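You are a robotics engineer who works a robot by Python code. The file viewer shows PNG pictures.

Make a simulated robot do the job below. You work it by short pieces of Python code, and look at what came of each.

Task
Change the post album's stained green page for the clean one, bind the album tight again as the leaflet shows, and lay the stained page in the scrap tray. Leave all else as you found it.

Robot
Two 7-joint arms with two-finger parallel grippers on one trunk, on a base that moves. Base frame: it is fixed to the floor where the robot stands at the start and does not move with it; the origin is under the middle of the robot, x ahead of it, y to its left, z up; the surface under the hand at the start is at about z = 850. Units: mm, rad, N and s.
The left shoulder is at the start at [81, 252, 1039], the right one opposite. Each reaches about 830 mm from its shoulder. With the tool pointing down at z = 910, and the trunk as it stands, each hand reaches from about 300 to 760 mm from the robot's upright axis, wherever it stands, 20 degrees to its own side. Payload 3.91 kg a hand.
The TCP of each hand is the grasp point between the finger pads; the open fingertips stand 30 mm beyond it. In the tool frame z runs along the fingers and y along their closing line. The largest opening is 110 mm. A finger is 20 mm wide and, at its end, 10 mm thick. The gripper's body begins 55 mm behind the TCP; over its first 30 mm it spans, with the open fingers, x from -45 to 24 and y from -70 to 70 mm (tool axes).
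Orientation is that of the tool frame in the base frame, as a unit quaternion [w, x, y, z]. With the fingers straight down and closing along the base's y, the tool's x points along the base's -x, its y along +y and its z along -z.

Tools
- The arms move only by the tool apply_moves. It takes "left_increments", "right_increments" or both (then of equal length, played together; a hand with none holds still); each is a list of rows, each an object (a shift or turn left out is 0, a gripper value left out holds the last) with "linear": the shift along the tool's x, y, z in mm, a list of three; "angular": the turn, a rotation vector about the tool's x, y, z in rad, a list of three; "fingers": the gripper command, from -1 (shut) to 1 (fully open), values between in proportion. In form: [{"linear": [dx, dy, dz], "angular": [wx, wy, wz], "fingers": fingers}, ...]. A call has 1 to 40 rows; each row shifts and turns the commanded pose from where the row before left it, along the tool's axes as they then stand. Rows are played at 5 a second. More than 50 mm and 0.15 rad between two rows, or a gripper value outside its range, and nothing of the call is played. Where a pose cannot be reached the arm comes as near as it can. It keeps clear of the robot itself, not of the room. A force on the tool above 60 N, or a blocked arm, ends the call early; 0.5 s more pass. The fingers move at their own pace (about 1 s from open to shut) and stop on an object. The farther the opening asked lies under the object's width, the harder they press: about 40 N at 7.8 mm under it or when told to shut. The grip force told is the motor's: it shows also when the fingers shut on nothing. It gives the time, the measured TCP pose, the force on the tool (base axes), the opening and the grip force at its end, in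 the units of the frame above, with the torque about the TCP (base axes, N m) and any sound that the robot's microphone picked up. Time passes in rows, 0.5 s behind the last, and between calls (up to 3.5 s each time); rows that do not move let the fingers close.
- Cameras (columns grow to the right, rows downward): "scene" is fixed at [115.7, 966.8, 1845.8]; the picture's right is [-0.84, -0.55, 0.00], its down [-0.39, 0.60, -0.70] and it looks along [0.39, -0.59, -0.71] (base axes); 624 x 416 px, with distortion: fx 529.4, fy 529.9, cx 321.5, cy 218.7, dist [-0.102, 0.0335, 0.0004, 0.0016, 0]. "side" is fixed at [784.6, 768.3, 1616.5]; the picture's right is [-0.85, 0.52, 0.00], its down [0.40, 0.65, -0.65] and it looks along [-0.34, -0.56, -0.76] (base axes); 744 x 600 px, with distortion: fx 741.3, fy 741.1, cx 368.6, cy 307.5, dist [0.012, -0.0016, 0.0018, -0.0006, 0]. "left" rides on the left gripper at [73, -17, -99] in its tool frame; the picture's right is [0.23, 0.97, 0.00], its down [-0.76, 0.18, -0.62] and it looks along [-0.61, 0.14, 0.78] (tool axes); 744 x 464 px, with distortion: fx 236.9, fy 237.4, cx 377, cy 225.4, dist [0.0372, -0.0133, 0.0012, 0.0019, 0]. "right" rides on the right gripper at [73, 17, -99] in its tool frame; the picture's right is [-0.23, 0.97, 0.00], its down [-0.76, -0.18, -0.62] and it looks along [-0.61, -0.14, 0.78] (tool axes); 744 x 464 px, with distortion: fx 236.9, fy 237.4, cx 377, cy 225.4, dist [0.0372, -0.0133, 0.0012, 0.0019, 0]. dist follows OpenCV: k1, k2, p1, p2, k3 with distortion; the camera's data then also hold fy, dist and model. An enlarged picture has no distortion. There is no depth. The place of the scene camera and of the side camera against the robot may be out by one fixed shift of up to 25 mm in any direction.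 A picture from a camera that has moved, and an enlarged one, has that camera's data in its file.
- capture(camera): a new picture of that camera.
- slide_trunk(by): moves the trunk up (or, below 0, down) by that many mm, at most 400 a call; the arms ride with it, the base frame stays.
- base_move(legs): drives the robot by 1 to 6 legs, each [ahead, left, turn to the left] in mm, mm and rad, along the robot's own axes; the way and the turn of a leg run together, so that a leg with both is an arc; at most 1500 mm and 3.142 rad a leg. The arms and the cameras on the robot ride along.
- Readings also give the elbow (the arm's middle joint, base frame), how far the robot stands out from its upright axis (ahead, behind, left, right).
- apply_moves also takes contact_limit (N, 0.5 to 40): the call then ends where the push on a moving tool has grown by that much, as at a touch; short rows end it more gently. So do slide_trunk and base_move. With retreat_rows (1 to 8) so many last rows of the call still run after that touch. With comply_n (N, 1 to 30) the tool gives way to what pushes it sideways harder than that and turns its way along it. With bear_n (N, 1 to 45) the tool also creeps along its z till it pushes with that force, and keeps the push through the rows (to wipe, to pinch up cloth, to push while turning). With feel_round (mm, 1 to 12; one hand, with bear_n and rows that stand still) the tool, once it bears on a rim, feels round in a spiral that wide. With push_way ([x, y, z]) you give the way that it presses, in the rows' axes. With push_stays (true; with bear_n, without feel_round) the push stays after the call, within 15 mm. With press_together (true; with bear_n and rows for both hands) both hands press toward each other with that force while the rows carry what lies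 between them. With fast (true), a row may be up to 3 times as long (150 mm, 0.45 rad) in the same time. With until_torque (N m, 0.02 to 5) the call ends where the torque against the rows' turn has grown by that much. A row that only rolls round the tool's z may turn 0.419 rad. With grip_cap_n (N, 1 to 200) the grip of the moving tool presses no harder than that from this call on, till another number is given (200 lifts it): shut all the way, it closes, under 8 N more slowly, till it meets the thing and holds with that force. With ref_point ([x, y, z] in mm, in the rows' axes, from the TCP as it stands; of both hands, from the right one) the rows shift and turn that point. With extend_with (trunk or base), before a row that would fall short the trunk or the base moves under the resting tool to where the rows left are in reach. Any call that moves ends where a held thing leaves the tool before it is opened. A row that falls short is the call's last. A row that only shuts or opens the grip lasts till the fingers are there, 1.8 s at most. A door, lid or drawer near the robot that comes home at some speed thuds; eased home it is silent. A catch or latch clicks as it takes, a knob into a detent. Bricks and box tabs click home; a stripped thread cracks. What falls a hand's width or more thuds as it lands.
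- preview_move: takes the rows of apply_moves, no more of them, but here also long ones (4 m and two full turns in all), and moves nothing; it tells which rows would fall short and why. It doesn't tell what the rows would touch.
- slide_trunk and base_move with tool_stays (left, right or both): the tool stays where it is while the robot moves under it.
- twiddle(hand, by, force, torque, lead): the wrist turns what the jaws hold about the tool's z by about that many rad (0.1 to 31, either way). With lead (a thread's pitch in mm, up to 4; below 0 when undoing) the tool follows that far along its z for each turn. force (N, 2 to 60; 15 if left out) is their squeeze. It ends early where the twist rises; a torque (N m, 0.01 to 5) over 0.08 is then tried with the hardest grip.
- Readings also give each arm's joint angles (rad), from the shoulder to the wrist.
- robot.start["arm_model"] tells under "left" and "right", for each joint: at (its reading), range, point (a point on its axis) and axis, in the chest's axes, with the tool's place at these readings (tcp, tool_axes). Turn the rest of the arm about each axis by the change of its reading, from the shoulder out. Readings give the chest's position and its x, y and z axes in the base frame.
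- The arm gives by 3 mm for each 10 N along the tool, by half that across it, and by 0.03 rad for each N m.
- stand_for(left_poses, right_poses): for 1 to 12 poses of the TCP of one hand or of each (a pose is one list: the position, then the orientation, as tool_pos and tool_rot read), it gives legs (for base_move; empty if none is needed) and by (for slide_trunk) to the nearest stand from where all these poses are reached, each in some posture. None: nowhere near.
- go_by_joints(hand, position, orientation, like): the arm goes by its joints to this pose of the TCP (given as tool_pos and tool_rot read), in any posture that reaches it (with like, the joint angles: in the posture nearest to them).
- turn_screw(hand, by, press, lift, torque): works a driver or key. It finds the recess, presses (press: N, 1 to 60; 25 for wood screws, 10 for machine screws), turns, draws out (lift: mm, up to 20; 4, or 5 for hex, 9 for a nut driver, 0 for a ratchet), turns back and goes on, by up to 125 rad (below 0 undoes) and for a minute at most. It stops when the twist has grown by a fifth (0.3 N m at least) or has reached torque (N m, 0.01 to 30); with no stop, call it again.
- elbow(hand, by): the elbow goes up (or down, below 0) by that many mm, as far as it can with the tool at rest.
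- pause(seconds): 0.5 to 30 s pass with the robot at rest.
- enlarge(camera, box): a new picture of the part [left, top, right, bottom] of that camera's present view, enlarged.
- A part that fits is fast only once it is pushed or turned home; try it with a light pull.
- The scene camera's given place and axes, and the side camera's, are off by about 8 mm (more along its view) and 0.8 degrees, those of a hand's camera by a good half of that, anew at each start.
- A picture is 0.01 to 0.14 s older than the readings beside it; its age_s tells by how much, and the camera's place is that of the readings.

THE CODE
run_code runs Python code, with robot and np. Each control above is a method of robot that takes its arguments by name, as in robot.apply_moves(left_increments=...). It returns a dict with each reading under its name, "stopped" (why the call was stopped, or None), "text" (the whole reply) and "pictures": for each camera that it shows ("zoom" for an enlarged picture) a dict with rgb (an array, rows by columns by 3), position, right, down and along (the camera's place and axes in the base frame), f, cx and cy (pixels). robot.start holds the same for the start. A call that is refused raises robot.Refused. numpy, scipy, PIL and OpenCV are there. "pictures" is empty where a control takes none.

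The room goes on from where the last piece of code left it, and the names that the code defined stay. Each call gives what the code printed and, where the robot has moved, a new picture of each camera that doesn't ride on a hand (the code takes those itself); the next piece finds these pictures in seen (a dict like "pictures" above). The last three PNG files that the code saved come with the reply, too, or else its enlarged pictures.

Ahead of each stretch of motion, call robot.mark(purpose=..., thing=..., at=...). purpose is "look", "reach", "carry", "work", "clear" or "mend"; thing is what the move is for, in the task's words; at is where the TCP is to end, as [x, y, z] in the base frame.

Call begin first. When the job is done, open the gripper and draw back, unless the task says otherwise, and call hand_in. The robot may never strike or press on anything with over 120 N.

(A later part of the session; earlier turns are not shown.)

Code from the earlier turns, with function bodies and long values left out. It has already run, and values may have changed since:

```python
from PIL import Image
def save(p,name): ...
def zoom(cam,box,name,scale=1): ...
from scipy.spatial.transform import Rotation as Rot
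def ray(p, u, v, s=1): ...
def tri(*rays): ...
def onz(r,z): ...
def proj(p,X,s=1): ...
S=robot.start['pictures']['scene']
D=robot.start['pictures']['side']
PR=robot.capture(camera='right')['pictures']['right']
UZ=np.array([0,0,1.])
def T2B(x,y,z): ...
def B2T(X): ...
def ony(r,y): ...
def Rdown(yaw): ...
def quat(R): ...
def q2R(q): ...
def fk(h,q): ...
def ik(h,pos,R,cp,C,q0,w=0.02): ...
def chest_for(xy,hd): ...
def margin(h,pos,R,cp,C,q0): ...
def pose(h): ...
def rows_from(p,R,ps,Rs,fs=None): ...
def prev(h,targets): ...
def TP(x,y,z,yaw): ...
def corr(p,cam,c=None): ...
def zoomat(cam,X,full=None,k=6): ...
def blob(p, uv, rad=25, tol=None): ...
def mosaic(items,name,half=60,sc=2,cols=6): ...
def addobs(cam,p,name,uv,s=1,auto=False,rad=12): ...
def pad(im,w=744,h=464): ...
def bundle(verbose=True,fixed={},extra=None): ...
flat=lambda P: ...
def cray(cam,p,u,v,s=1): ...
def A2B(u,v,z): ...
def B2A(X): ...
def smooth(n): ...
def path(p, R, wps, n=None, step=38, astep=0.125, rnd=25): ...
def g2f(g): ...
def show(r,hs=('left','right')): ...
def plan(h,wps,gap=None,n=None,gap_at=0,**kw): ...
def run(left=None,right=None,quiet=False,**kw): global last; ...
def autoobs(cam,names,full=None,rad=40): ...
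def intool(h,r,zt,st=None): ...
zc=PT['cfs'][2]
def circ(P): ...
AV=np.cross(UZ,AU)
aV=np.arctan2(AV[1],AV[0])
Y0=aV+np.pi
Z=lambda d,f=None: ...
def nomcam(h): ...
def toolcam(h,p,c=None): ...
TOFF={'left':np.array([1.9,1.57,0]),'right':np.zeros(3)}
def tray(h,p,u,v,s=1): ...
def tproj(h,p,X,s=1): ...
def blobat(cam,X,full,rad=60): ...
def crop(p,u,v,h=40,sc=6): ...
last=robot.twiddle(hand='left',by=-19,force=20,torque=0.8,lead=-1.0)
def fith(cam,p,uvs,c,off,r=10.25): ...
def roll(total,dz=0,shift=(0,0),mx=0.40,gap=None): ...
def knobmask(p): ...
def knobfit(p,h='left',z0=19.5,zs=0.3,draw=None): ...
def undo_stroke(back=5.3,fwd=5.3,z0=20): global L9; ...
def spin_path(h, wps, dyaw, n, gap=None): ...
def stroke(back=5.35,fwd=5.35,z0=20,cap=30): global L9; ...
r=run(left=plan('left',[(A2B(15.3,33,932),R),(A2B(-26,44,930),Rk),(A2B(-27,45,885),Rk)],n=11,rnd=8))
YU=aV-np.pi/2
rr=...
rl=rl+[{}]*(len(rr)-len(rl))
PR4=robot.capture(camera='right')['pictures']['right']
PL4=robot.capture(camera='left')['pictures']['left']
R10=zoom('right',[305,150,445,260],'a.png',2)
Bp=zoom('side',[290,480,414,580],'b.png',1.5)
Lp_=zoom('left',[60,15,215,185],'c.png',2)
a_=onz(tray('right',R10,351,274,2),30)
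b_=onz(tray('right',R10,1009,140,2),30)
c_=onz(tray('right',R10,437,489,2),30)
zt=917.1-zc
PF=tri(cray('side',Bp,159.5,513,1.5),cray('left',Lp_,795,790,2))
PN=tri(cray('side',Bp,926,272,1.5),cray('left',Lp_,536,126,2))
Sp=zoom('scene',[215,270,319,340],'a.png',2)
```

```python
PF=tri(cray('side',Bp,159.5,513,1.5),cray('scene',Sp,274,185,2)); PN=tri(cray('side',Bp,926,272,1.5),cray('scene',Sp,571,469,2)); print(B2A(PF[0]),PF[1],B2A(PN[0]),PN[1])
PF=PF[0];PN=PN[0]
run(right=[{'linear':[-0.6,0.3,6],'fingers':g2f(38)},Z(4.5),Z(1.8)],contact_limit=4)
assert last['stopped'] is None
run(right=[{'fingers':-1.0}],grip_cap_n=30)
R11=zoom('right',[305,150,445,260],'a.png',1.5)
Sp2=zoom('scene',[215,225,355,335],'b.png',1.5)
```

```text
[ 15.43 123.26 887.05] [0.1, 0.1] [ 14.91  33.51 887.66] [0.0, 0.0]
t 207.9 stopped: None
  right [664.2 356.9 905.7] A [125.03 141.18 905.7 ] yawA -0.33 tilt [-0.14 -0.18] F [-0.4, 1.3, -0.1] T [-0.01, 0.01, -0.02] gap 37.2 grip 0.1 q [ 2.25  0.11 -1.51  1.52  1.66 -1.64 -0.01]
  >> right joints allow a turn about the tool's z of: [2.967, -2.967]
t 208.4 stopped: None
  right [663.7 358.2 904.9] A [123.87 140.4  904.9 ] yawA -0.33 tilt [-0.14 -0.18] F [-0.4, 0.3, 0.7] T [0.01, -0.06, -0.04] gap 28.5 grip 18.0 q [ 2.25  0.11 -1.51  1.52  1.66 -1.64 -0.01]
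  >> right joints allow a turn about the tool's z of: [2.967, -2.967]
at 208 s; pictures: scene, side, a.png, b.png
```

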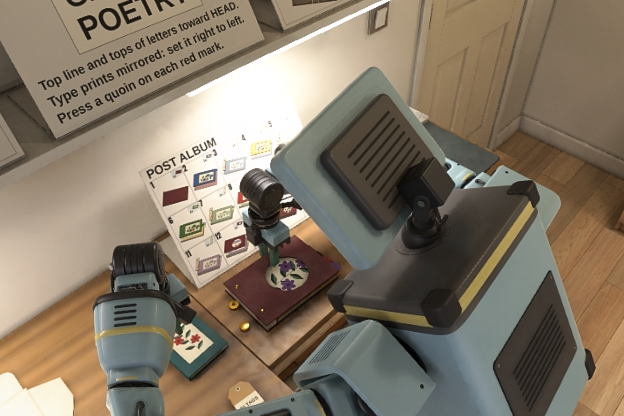

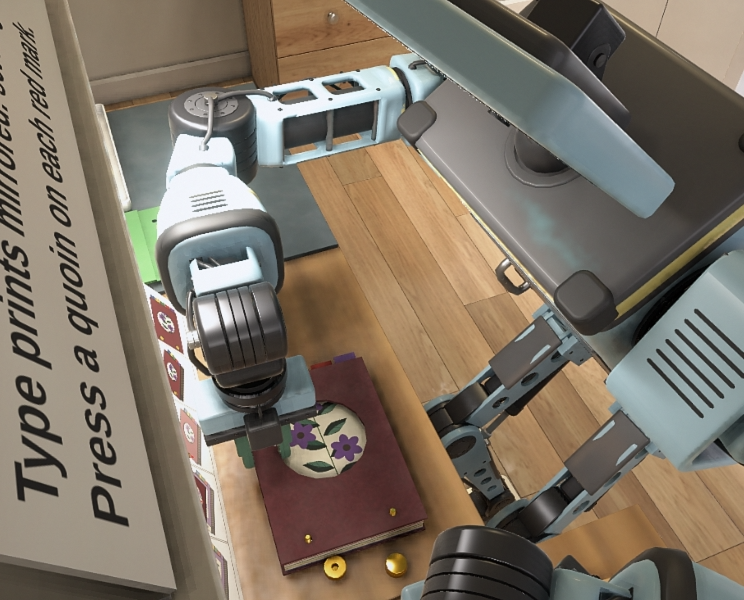

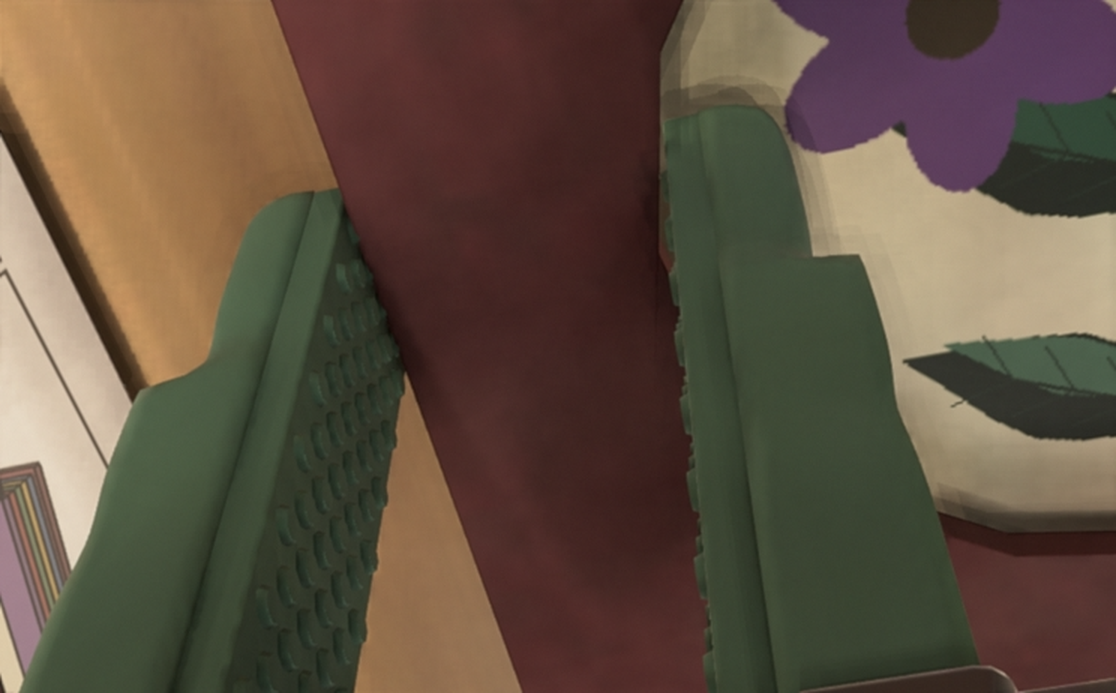

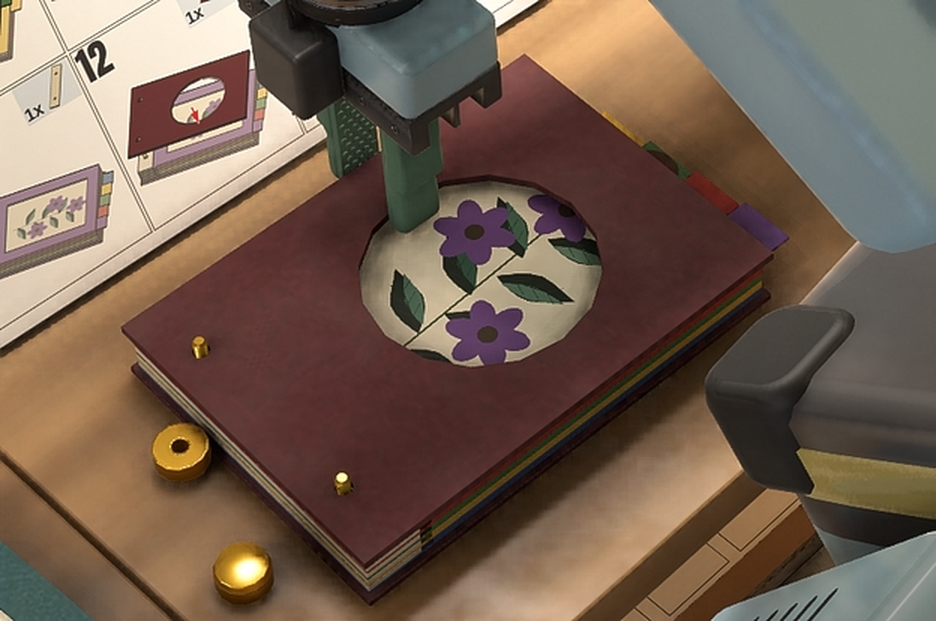

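```python
GC=pose('right')
robot.mark(purpose='carry',thing='front cover',at=list(T2B(570,30,885)))
run(right=[Z(0),Z(-1),Z(-2),Z(-3),Z(-4),Z(-4),Z(-3)],contact_limit=5)
R12=zoom('right',[305,150,445,260],'a.png',1.5)
Sp3=zoom('scene',[215,225,355,335],'b.png',2)
Bp3=zoom('side',[220,340,450,590],'c.png',1.5)
```

```text
t 210.2 stopped: None
  right [664.3 357.4 923.3] A [124.52 141.17 923.3 ] yawA -0.33 tilt [-0.09  0.07] F [-0.6, 0.2, 0.6] T [-0.04, -0.07, -0.02] gap 28.3 grip 27.0 q [ 2.29  0.11 -1.51  1.5   1.7  -1.65 -0.01]
  >> right joints allow a turn about the tool's z of: [3.316, -2.967]
at 210 s; pictures: scene, side, a.png, b.png, c.png
```

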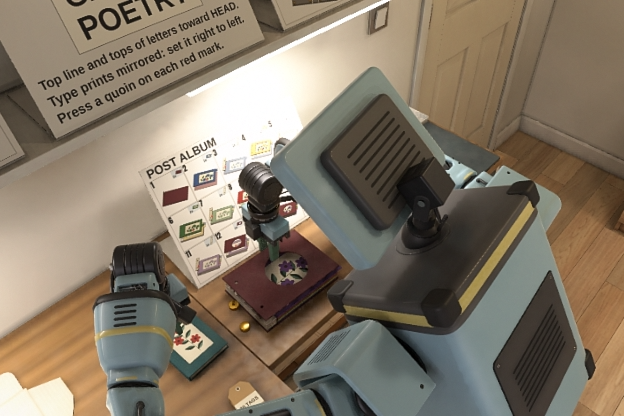

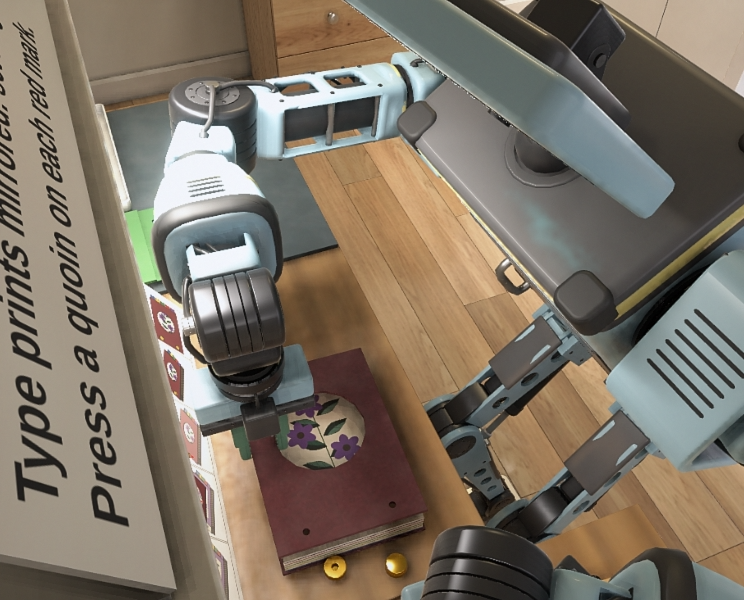

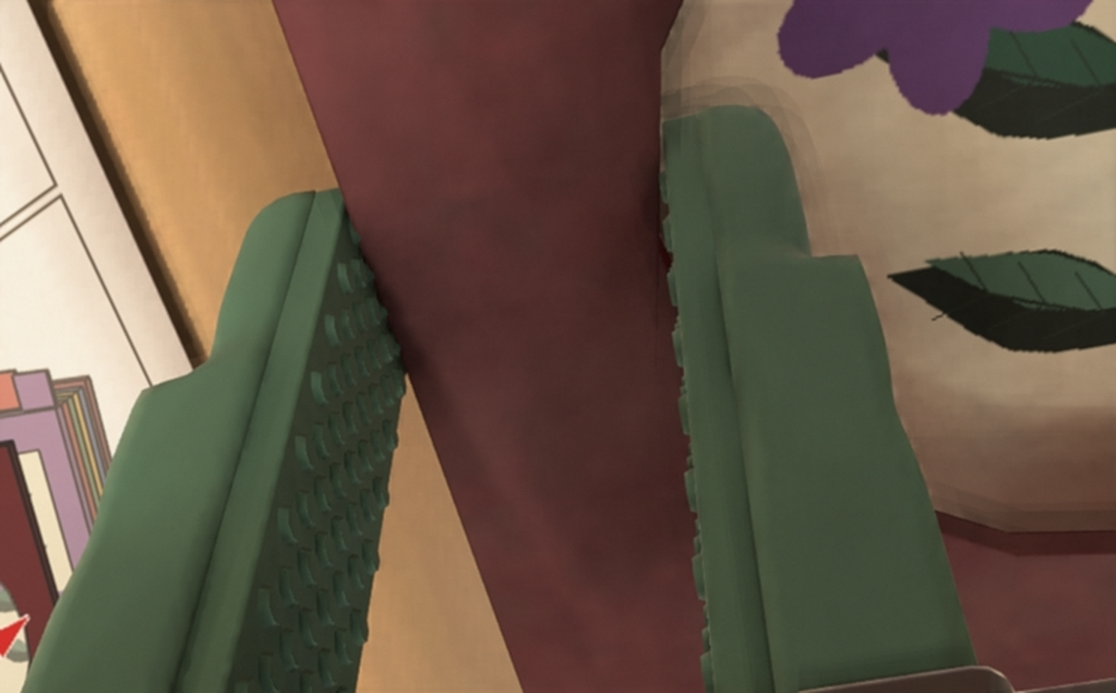

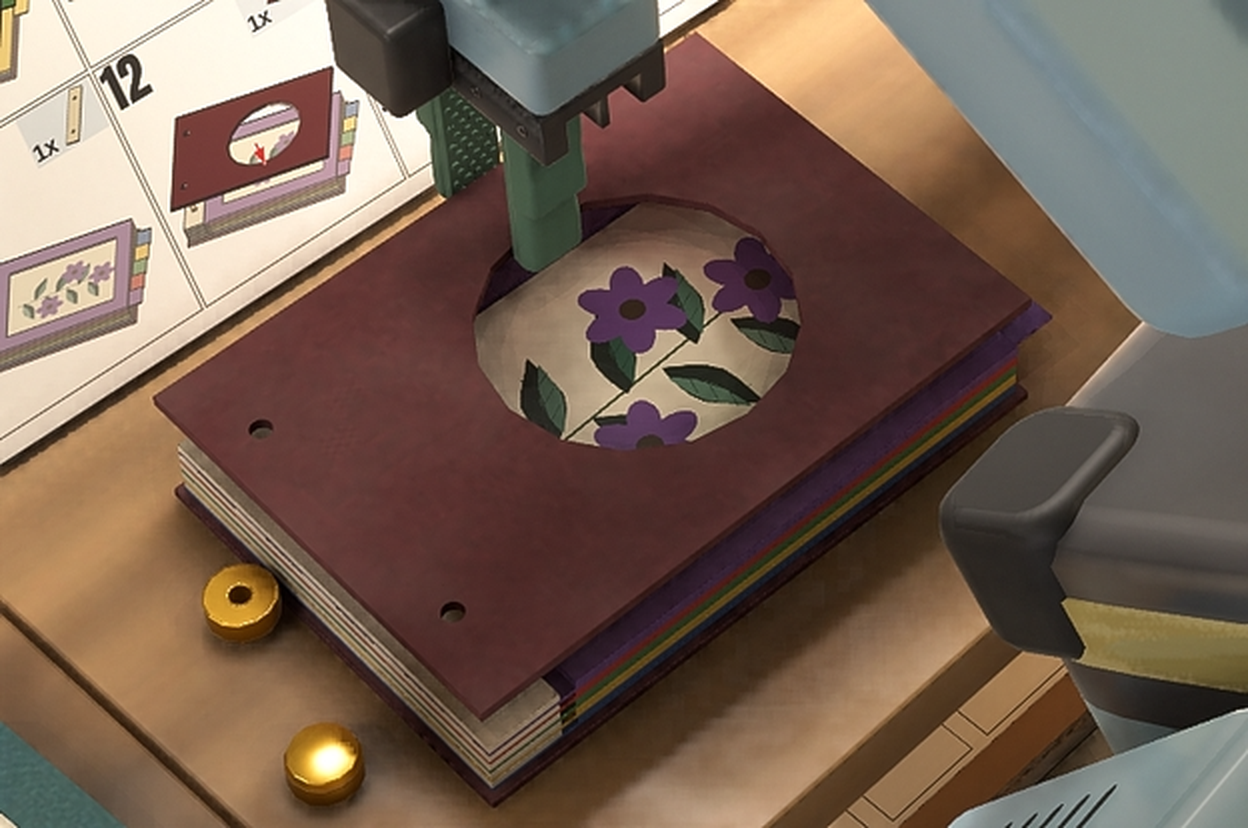

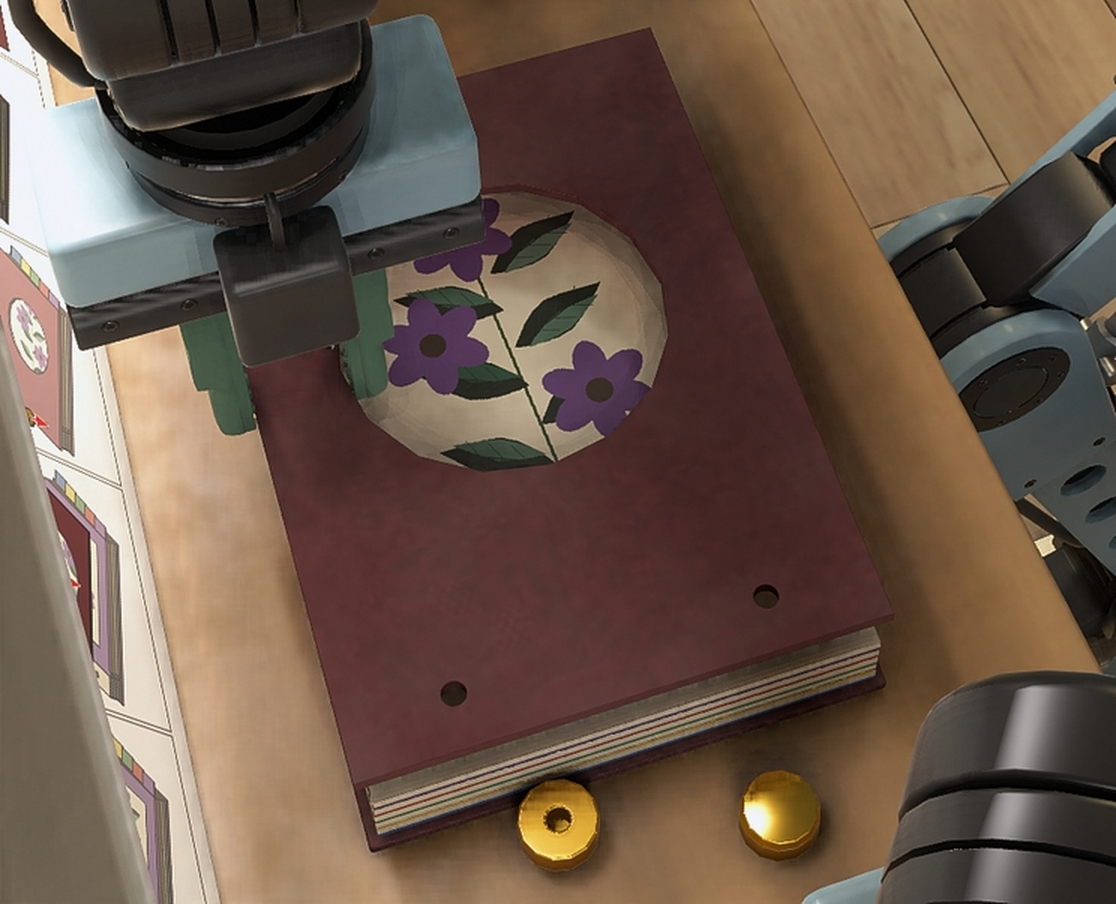

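```python
p,R=pose('right'); RU=Rdown(YU)
ST=T2B(563,27,0)
rows=plan('right',[(A2B(160,137,935),RU),(ST+T2B(0,25,925),RU),(ST+[0,0,893],RU)],step=34,rnd=20); print(len(rows),robot.preview_move(right_increments=rows)['text'])
r=run(right=rows); assert r['stopped'] is None
run(right=[Z(1.0)]*12,contact_limit=2.5)
PR5=robot.capture(camera='right')['pictures']['right']; save(PR5,'a.png')
```

```text
18 every row is in reach
t 213.1 stopped: stopped in row 13 (right hand): the held thing left the tool; the commanded pose is now the measured one
  right [594.7  80.5 926.1] A [409.95 134.38 926.1 ] yawA 0.25 tilt [-0.03 -0.41] F [-0.6, -0.2, -0.3] T [-0.01, -0.03, -0.01] gap 0.0 grip 1.0 q [ 2.26  0.96 -1.44  2.1   1.74 -1.73 -0.27]
  >> right joints allow a turn about the tool's z of: [3.316, -2.618]
  >> stopped in row 13 (right hand): the held thing left the tool; the commanded pose is now the measured one
Traceback (most recent call last):
  File "code53", line 4, in <module>
    r=run(right=rows); assert r['stopped'] is None
                              ^^^^^^^^^^^^^^^^^^^^
AssertionError
at 213 s; pictures: scene, side
```

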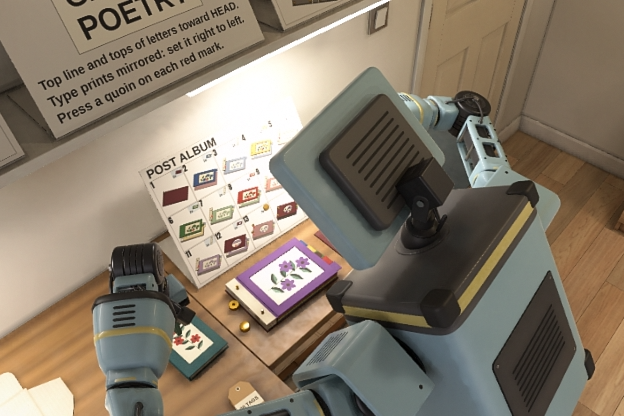

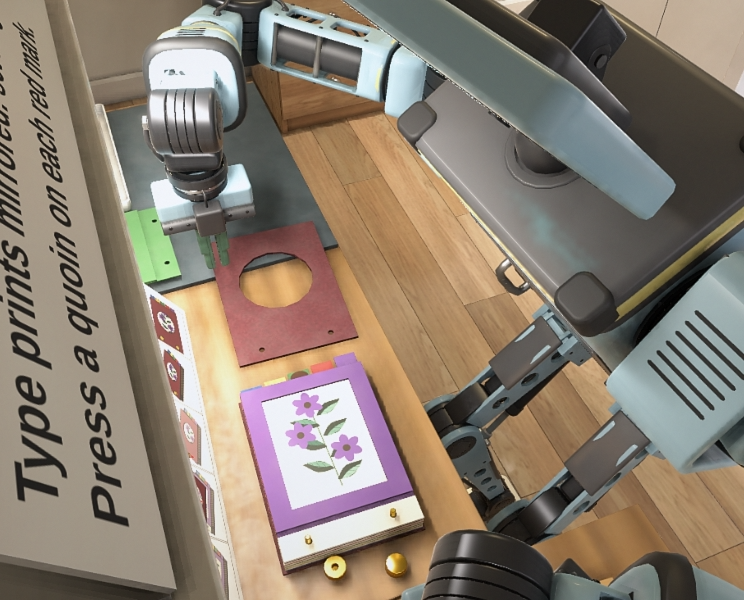

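```python
print(last['text'])
Bc=zoom('side',[195,210,385,400],'a.png',1.5)
Bp4=zoom('side',[220,340,450,590],'b.png',1.5)
PR5=robot.capture(camera='right')['pictures']['right']; Image.fromarray(PR5['rgb']).resize((1488,928),Image.LANCZOS).save('c.png')
```

```text
time: 213.1
left_tool_pos: [656.9, 675.8, 987.3]
left_tool_rot: [0.0, 0.111, 0.994, -0.002]
left_contact_force: [-1.1, 0.6, 0.7]
left_ft_torque: [0.01, 0.02, -0.03]
left_finger_gap: 32.2
left_grip_force: 0.2
left_joint angles: [-0.401, 1.993, 1.286, 1.92, 1.88, -1.723, 0.618]
left_elbow: [432.0, 880.0, 1121.7]
right_tool_pos: [594.7, 80.5, 926.1]
right_tool_rot: [-0.002, -0.626, 0.78, 0.003]
right_contact_force: [-0.6, -0.2, -0.3]
right_ft_torque: [-0.01, -0.03, -0.01]
right_finger_gap: 0.0
right_grip_force: 1.0
right_joint angles: [2.257, 0.962, -1.44, 2.101, 1.735, -1.726, -0.272]
right_elbow: [424.5, -172.0, 1067.3]
right joints allow a turn about the tool's z of: [3.316, -2.618]
trunk travel left (down, up): [-297.0, 218.0]
robot x, y, heading: [171.1, 355.6, -0.076]
stands out: [512.0, 315.0, 617.0, 575.0]
chest position: [235.8, 351.4, 1049.9]
chest axes: [[0.8306, -0.0636, -0.5533], [0.0762, 0.9971, -0.0002], [0.5517, -0.042, 0.833]]
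stopped in row 13 (right hand): the held thing left the tool; the commanded pose is now the measured one
at 213 s; pictures: a.png, b.png, c.png
```

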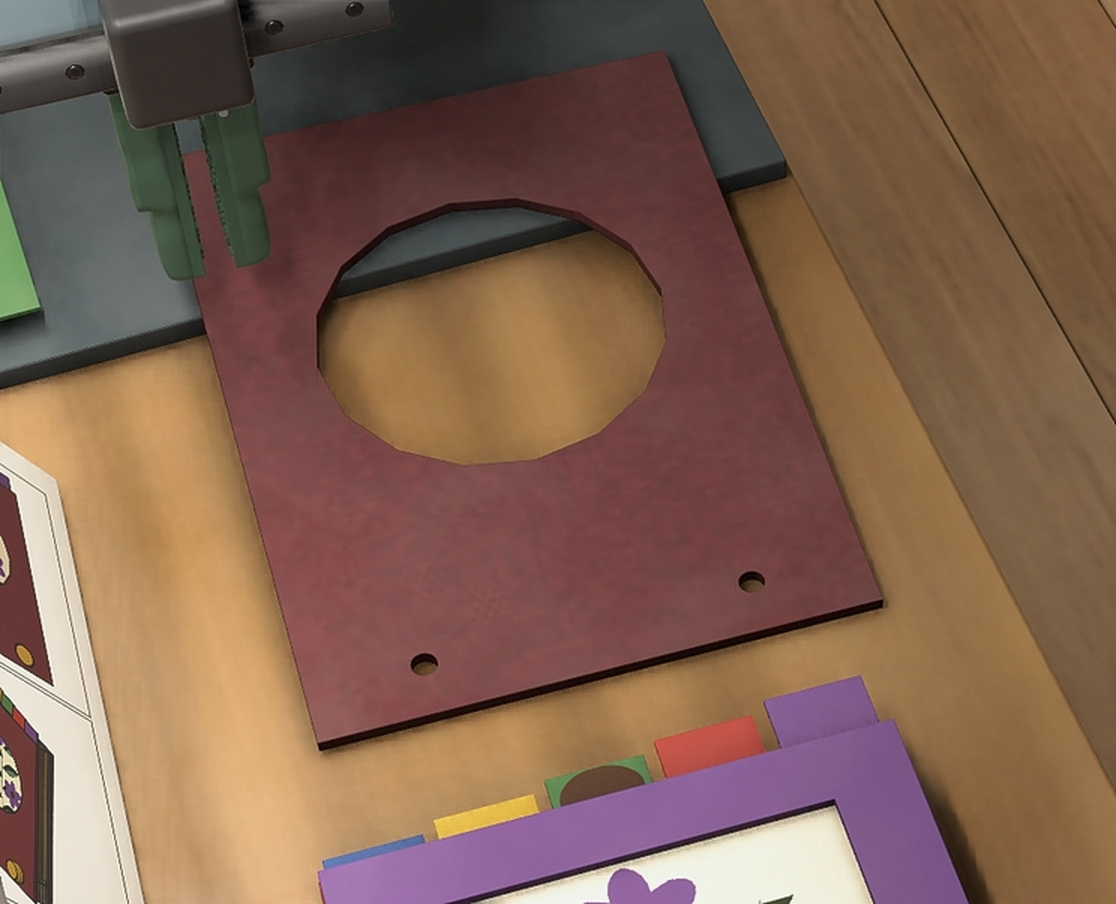

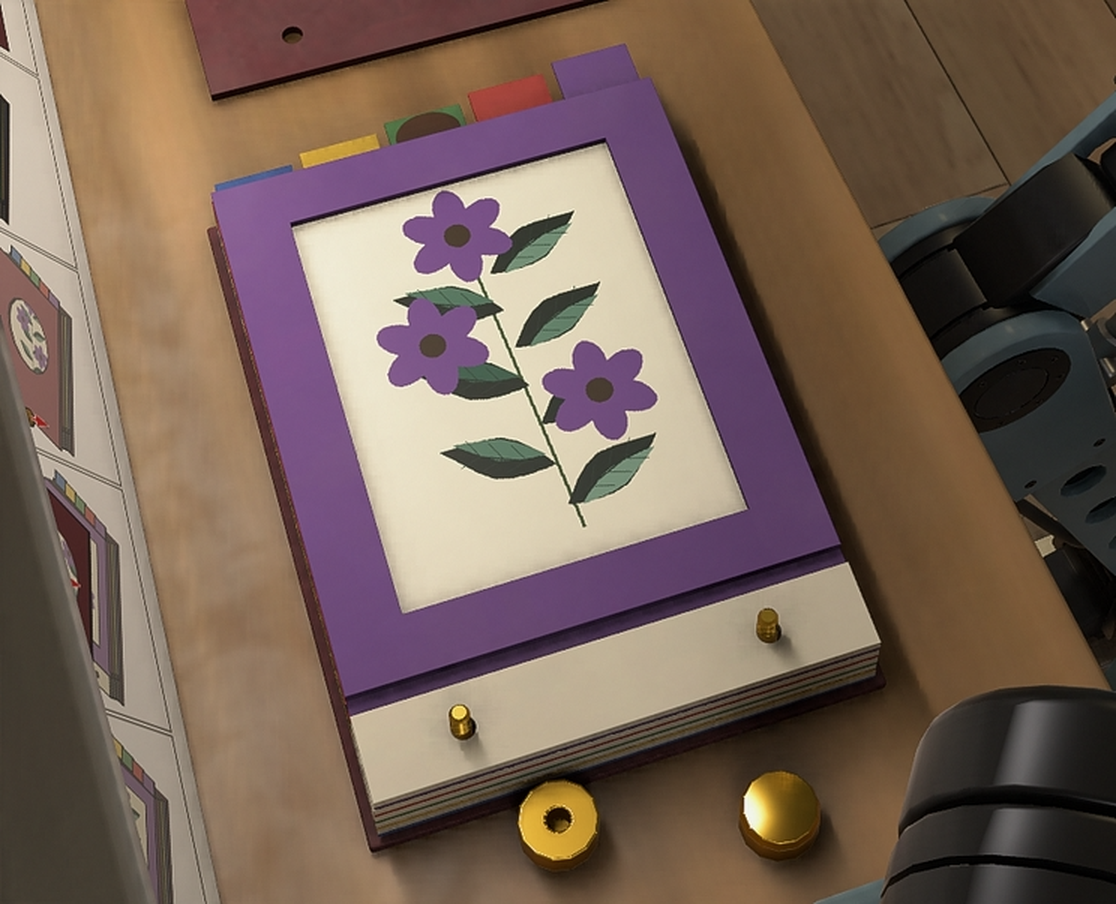

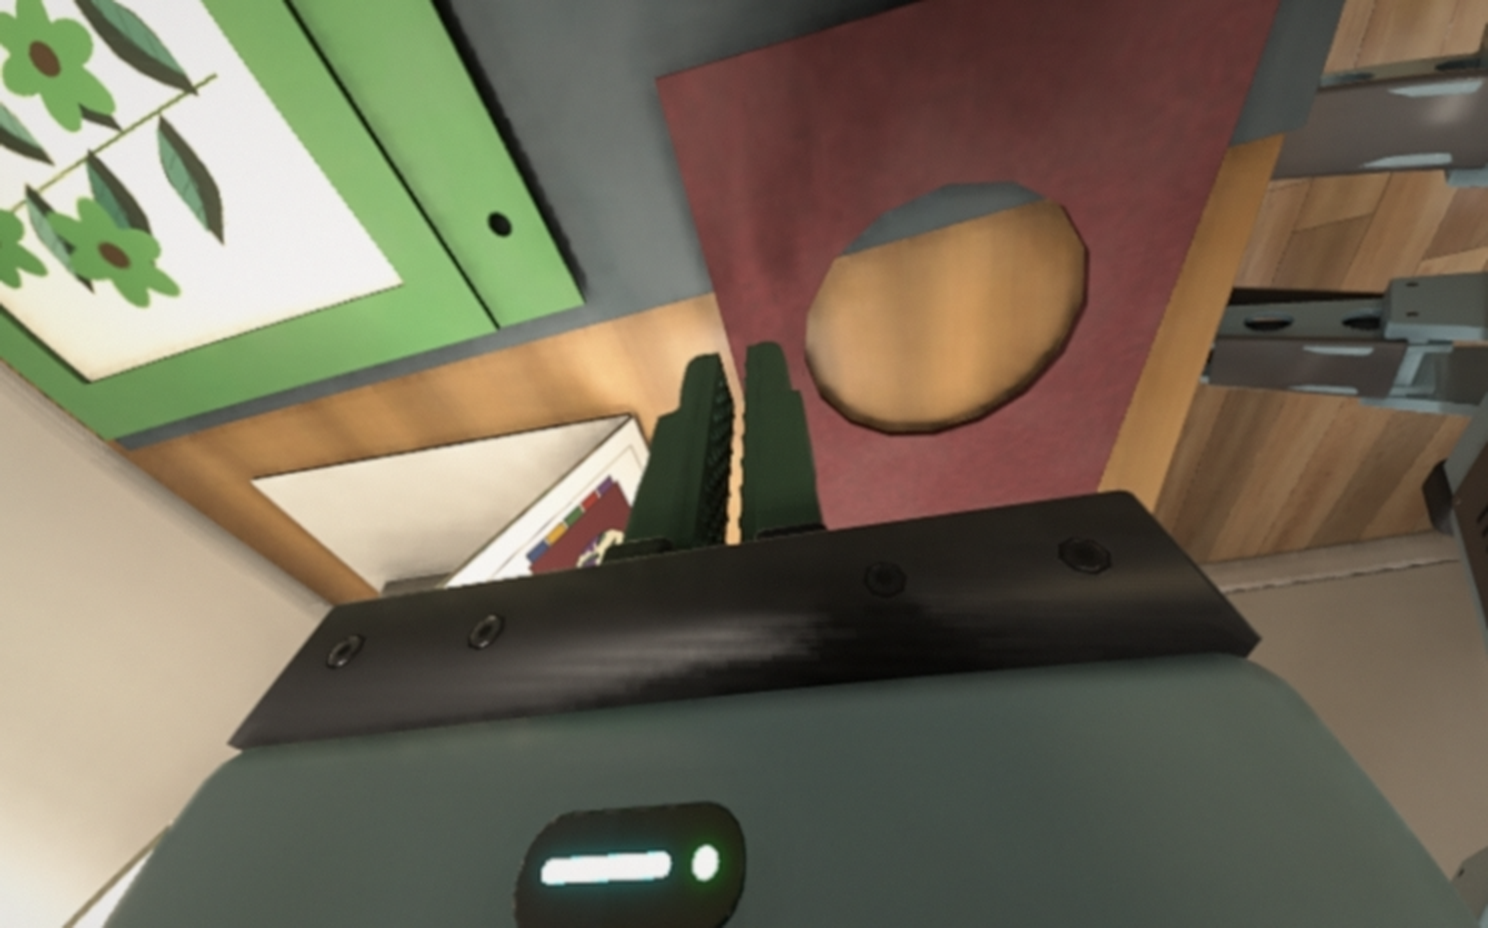

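```python
cfs_=onz(cray('side',Bc,318,743,1.5),853.3); cns_=onz(cray('side',Bc,883,599.5,1.5),853.3)
print(B2A(cfs_),B2A(cns_),np.linalg.norm(cfs_-cns_),B2T(cns_))
for z in (860,862,864):
    c=onz(cray('side',Bc,665,51,1.5),z); print(z,B2A(c),np.linalg.norm(c-cns_),(c-cns_)@(cfs_-cns_)/154/216, B2A(onz(cray('right',PR5,657,77,2),z)))
print('slab top',[B2T(onz(cray('side',Bc,*uv,1.5),z)) for uv,z in (((786,160),857),((787,176),850),((0,370),857),((0,388),850))])
Sp4=zoom('scene',[215,225,355,335],'a.png',2)
zf=876.3
for k,uv in dict(w_far_tab=(290,223),w_near_tab=(606,138),w_near_sp=(749,508),w_far_sp=(402,613),p_far_tab=(212,193),p_near_tab=(651,78),f_near=(841,545),f_far=(345,697),s_near=(848,562),s_far=(350,716),s_near0=(881,645),s_far0=(373,806)).items(): print(k,B2A(onz(cray('side',Bp4,*uv,1.5),zf)))
```

```text
[267.44 141.45 853.3 ] [265.74 -12.08 853.3 ] 153.53822487894735 [432.89 332.85 853.3 ]
860 [483.89 -14.26 860.  ] 218.25967691476527 0.001030177559598339 [484.42 139.58 860.  ]
862 [481.78 -13.77 862.  ] 216.21650954162692 0.0032066898882311214 [484.37 139.27 862.  ]
864 [479.67 -13.28 864.  ] 214.1944783220232 0.005383202216864151 [484.32 138.95 864.  ]
slab top [array([400.79, 169.9 , 857.  ]), array([400.58, 169.64, 850.  ]), array([635.5 , 168.12, 857.  ]), array([636.89, 168.15, 850.  ])]
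w_far_tab [193.01 129.44 876.3 ]
w_near_tab [192.26  24.53 876.3 ]
w_near_sp [ 53.15  25.1  876.3 ]
w_far_sp [ 53.89 129.98 876.3 ]
p_far_tab [212.08 150.39 876.3 ]
p_near_tab [210.51   3.05 876.3 ]
f_near [ 33.5    3.76 876.3 ]
f_far [ 34.75 151.52 876.3 ]
s_near [ 27.86   3.76 876.3 ]
s_far [ 28.94 151.56 876.3 ]
s_near0 [  1.14   4.08 876.3 ]
s_far0 [  2.22 151.92 876.3 ]
at 213 s; pictures: a.png
```

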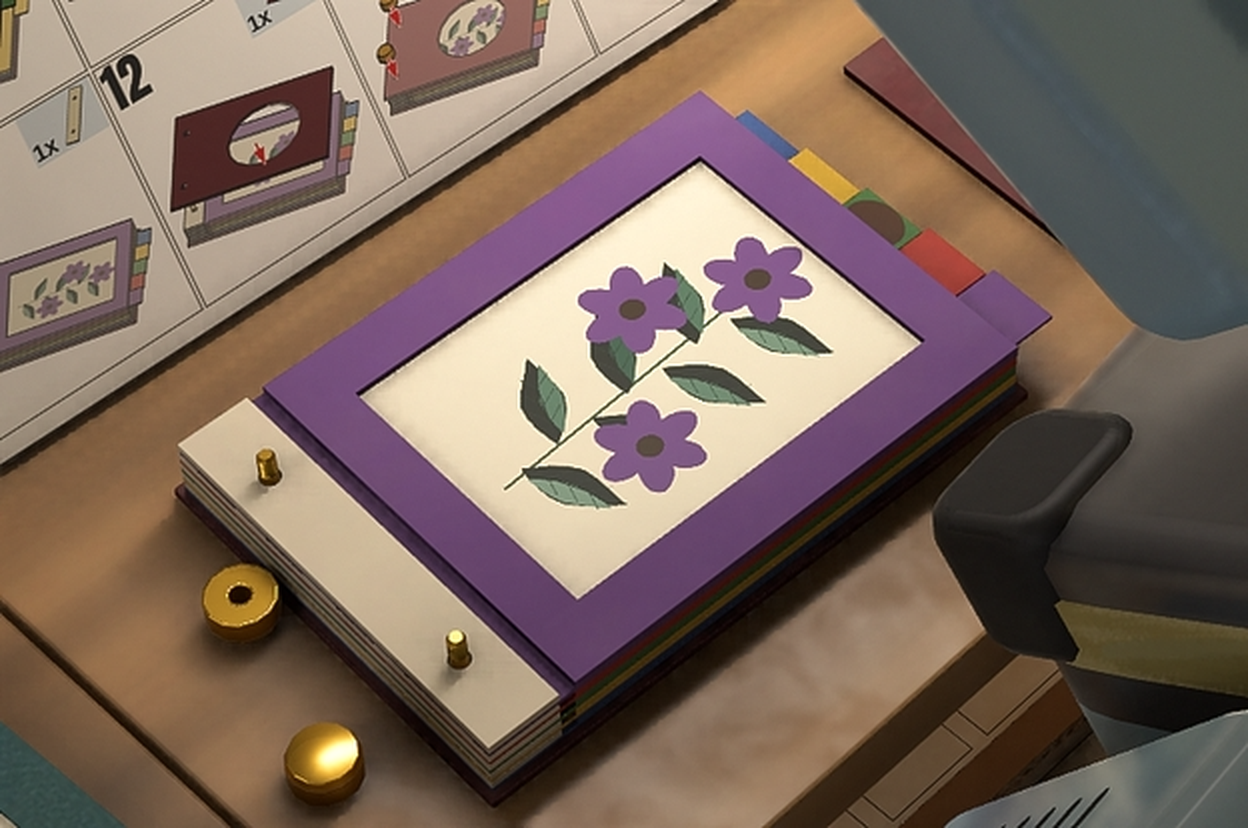

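```python
def RA(yaw_deg,pitch_deg=0):
    # tool down, x along U turned by yaw (about z); pitch: +U end up
    R=Rdown(YU+np.radians(yaw_deg)); return Rot.from_rotvec(-AV*np.radians(pitch_deg)).as_matrix()@R
print(RA(0,2.46)[:,0]@UZ)
robot.mark(purpose='reach',thing='purple page',at=list(A2B(98,140.4,903)))
run(right=plan('right',[(A2B(140,140,932),RA(-0.4)),(A2B(98,140.4,918),RA(-0.4))],gap=38))
R13=zoom('right',[305,150,445,260],'a.png',1.5)
```

```text
0.042921909558100525
t 215.8 stopped: None
  right [666.8 384.7 916.3] A [ 97.34 137.58 916.3 ] yawA -0.33 tilt [ 0.02 -0.16] F [-0.1, -0.1, -0.1] T [-0.01, -0.01, 0.02] gap 37.9 grip 0.1 q [ 2.29  0.03 -1.5   1.42  1.69 -1.66 -0.02]
  >> right joints allow a turn about the tool's z of: [2.967, -2.967]
at 216 s; pictures: scene, side, a.png
```

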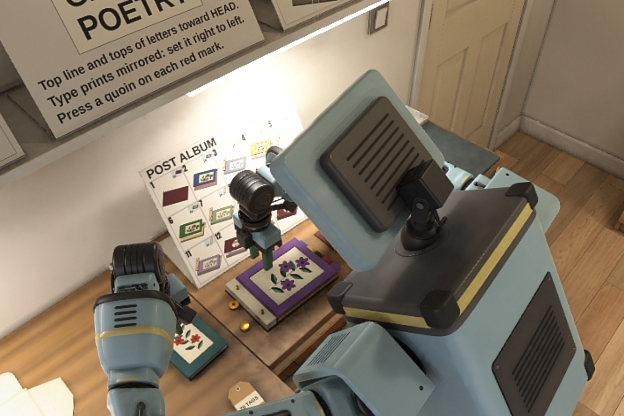

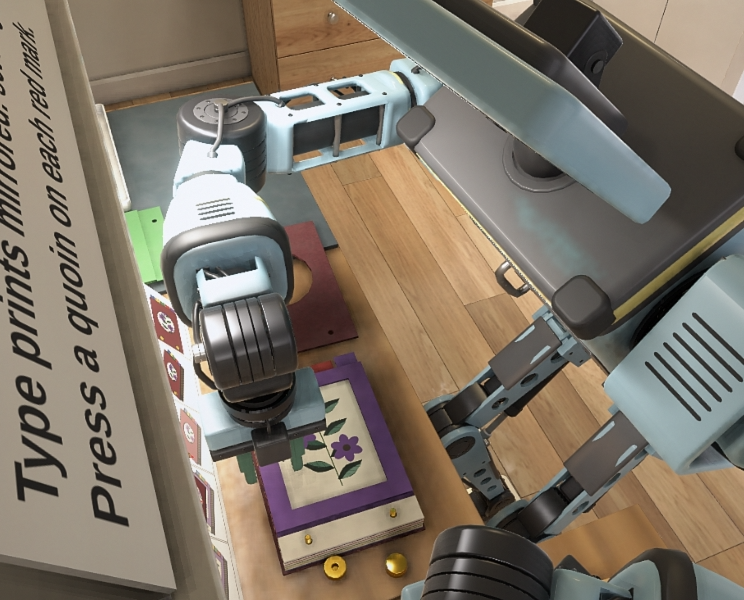

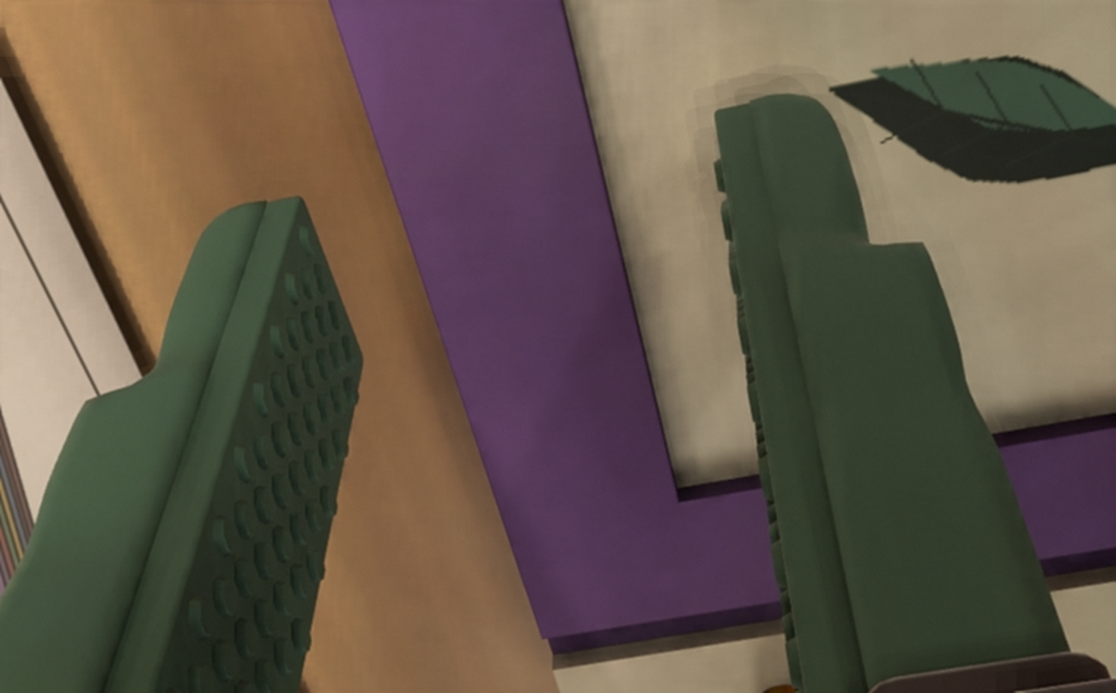

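```python
def bar(p,outer,inner,s,zt):
    o=[onz(tray('right',p,*uv,s),zt) for uv in outer]; i=[onz(tray('right',p,*uv,s),zt) for uv in inner]
    yo=np.interp(0,[o[1][0],o[0][0]],[o[1][1],o[0][1]]); yi=np.interp(0,[i[1][0],i[0][0]],[i[1][1],i[0][1]])
    ang=np.mean([np.arctan2(o[0][1]-o[1][1],o[0][0]-o[1][0]),np.arctan2(i[0][1]-i[1][1],i[0][0]-i[1][0])])
    print('outer',o,'inner',i,'centre %.2f width %.2f ang %.2f deg'%((yo+yi)/2,yi-yo,np.degrees(ang)))
    return (yo+yi)/2,ang
yc,ang=bar(R13,[(331,0),(543,637)],[(562,0),(678,501)],1.5,40.5)
run(right=[{'linear':[0,float(yc*0.6),4.5],'angular':[0,0,float(ang)],'fingers':g2f(32)},{'linear':[0,float(yc*0.4),4]},Z(2)]+[Z(0.7)]*9,contact_limit=2)
R14=zoom('right',[305,150,445,260],'a.png',1.5)
```

```text
outer [array([ 23.53, -13.56,  40.5 ]), array([-62.11, -13.71,  40.5 ])] inner [array([18.74,  7.6 , 40.5 ]), array([-43.61,   7.29,  40.5 ])] centre -3.05 width 21.11 ang 0.19 deg
t 218.4 stopped: stopped in row 10 (right hand): the force on the tool changed by as much as was asked; the commanded pose now lies on the row's line, as far along as the tool got
  right [672.1 384.2 903.3] A [ 96.66 142.86 903.3 ] yawA -0.81 tilt [ 0.25 -0.06] F [-1.1, -0.5, 1.1] T [0.02, 0.02, 0.01] gap 32.1 grip 0.1 q [ 2.26  0.02 -1.52  1.41  1.66 -1.65 -0.02]
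  >> right joints allow a turn about the tool's z of: [2.967, -2.967]
  >> stopped in row 10 (right hand): the force on the tool changed by as much as was asked; the commanded pose now lies on the row's line, as far along as the tool got
at 218 s; pictures: scene, side, a.png
```

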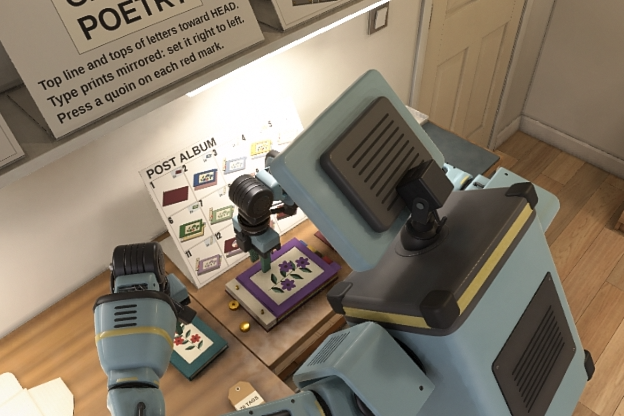

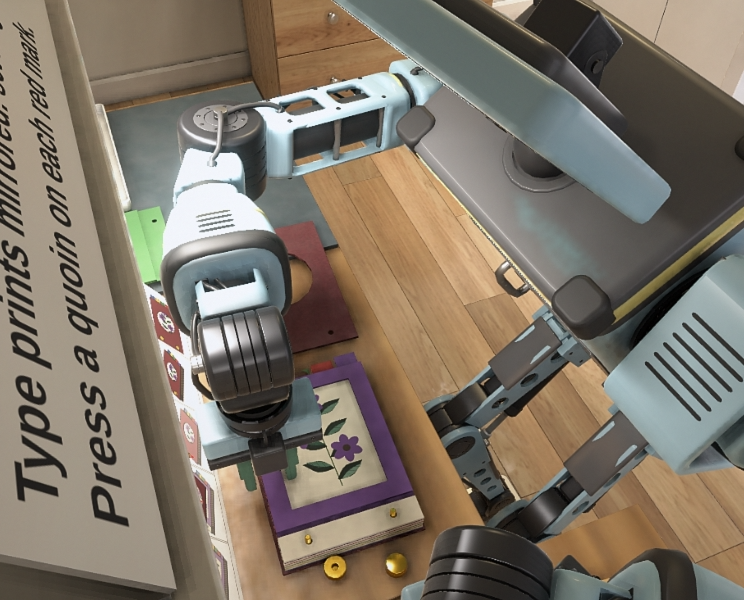

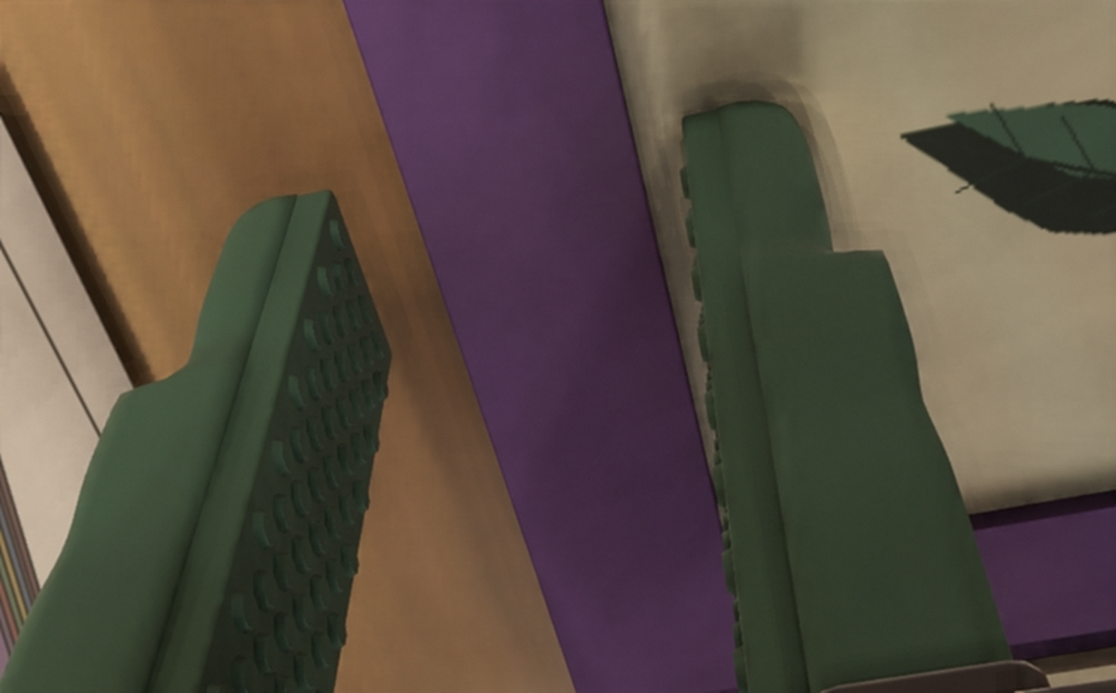

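```python
yc,ang=bar(R14,[(343,0),(577,692)],[(603,0),(722,525)],1.5,27)
run(right=[{'linear':[0,float(0.7*yc),0],'fingers':g2f(25)},{'fingers':-1.0},{}],grip_cap_n=200)
GP=pose('right')
R15=zoom('right',[305,150,445,260],'a.png',1.5)
robot.mark(purpose='carry',thing='purple page with its spacer',at=list(A2B(364,127,889)))
run(right=[Z(-1),Z(-2),Z(-3),Z(-4),Z(-4),Z(-4),Z(-3)],contact_limit=4)
Sp3=zoom('scene',[215,225,355,335],'b.png',2)
Bp3=zoom('side',[220,340,450,590],'c.png',1.5)
```

```text
outer [array([27.82, -9.21, 27.  ]), array([-59.05,  -8.51,  27.  ])] inner [array([22.95, 12.28, 27.  ]), array([-36.9 ,  12.67,  27.  ])] centre 1.72 width 21.41 ang -0.42 deg
t 219.2 stopped: None
  right [669.  383.7 904.2] A [ 97.83 139.95 904.2 ] yawA -0.81 tilt [ 0.25 -0.06] F [0.6, 0.1, 0.3] T [0.01, -0.02, -0.01] gap 20.7 grip 40.1 q [ 2.26  0.03 -1.52  1.42  1.66 -1.65 -0.01]
  >> right joints allow a turn about the tool's z of: [2.967, -2.967]
t 221.0 stopped: None
  right [670.5 383.1 924.6] A [ 98.08 141.54 924.6 ] yawA -0.81 tilt [ 0.25 -0.06] F [-1.0, 0.4, -0.3] T [0.01, -0.09, -0.01] gap 20.7 grip 39.8 q [ 2.29  0.02 -1.49  1.4   1.69 -1.68 -0.02]
  >> right joints allow a turn about the tool's z of: [3.316, -2.967]
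at 221 s; pictures: scene, side, a.png, b.png, c.png
```

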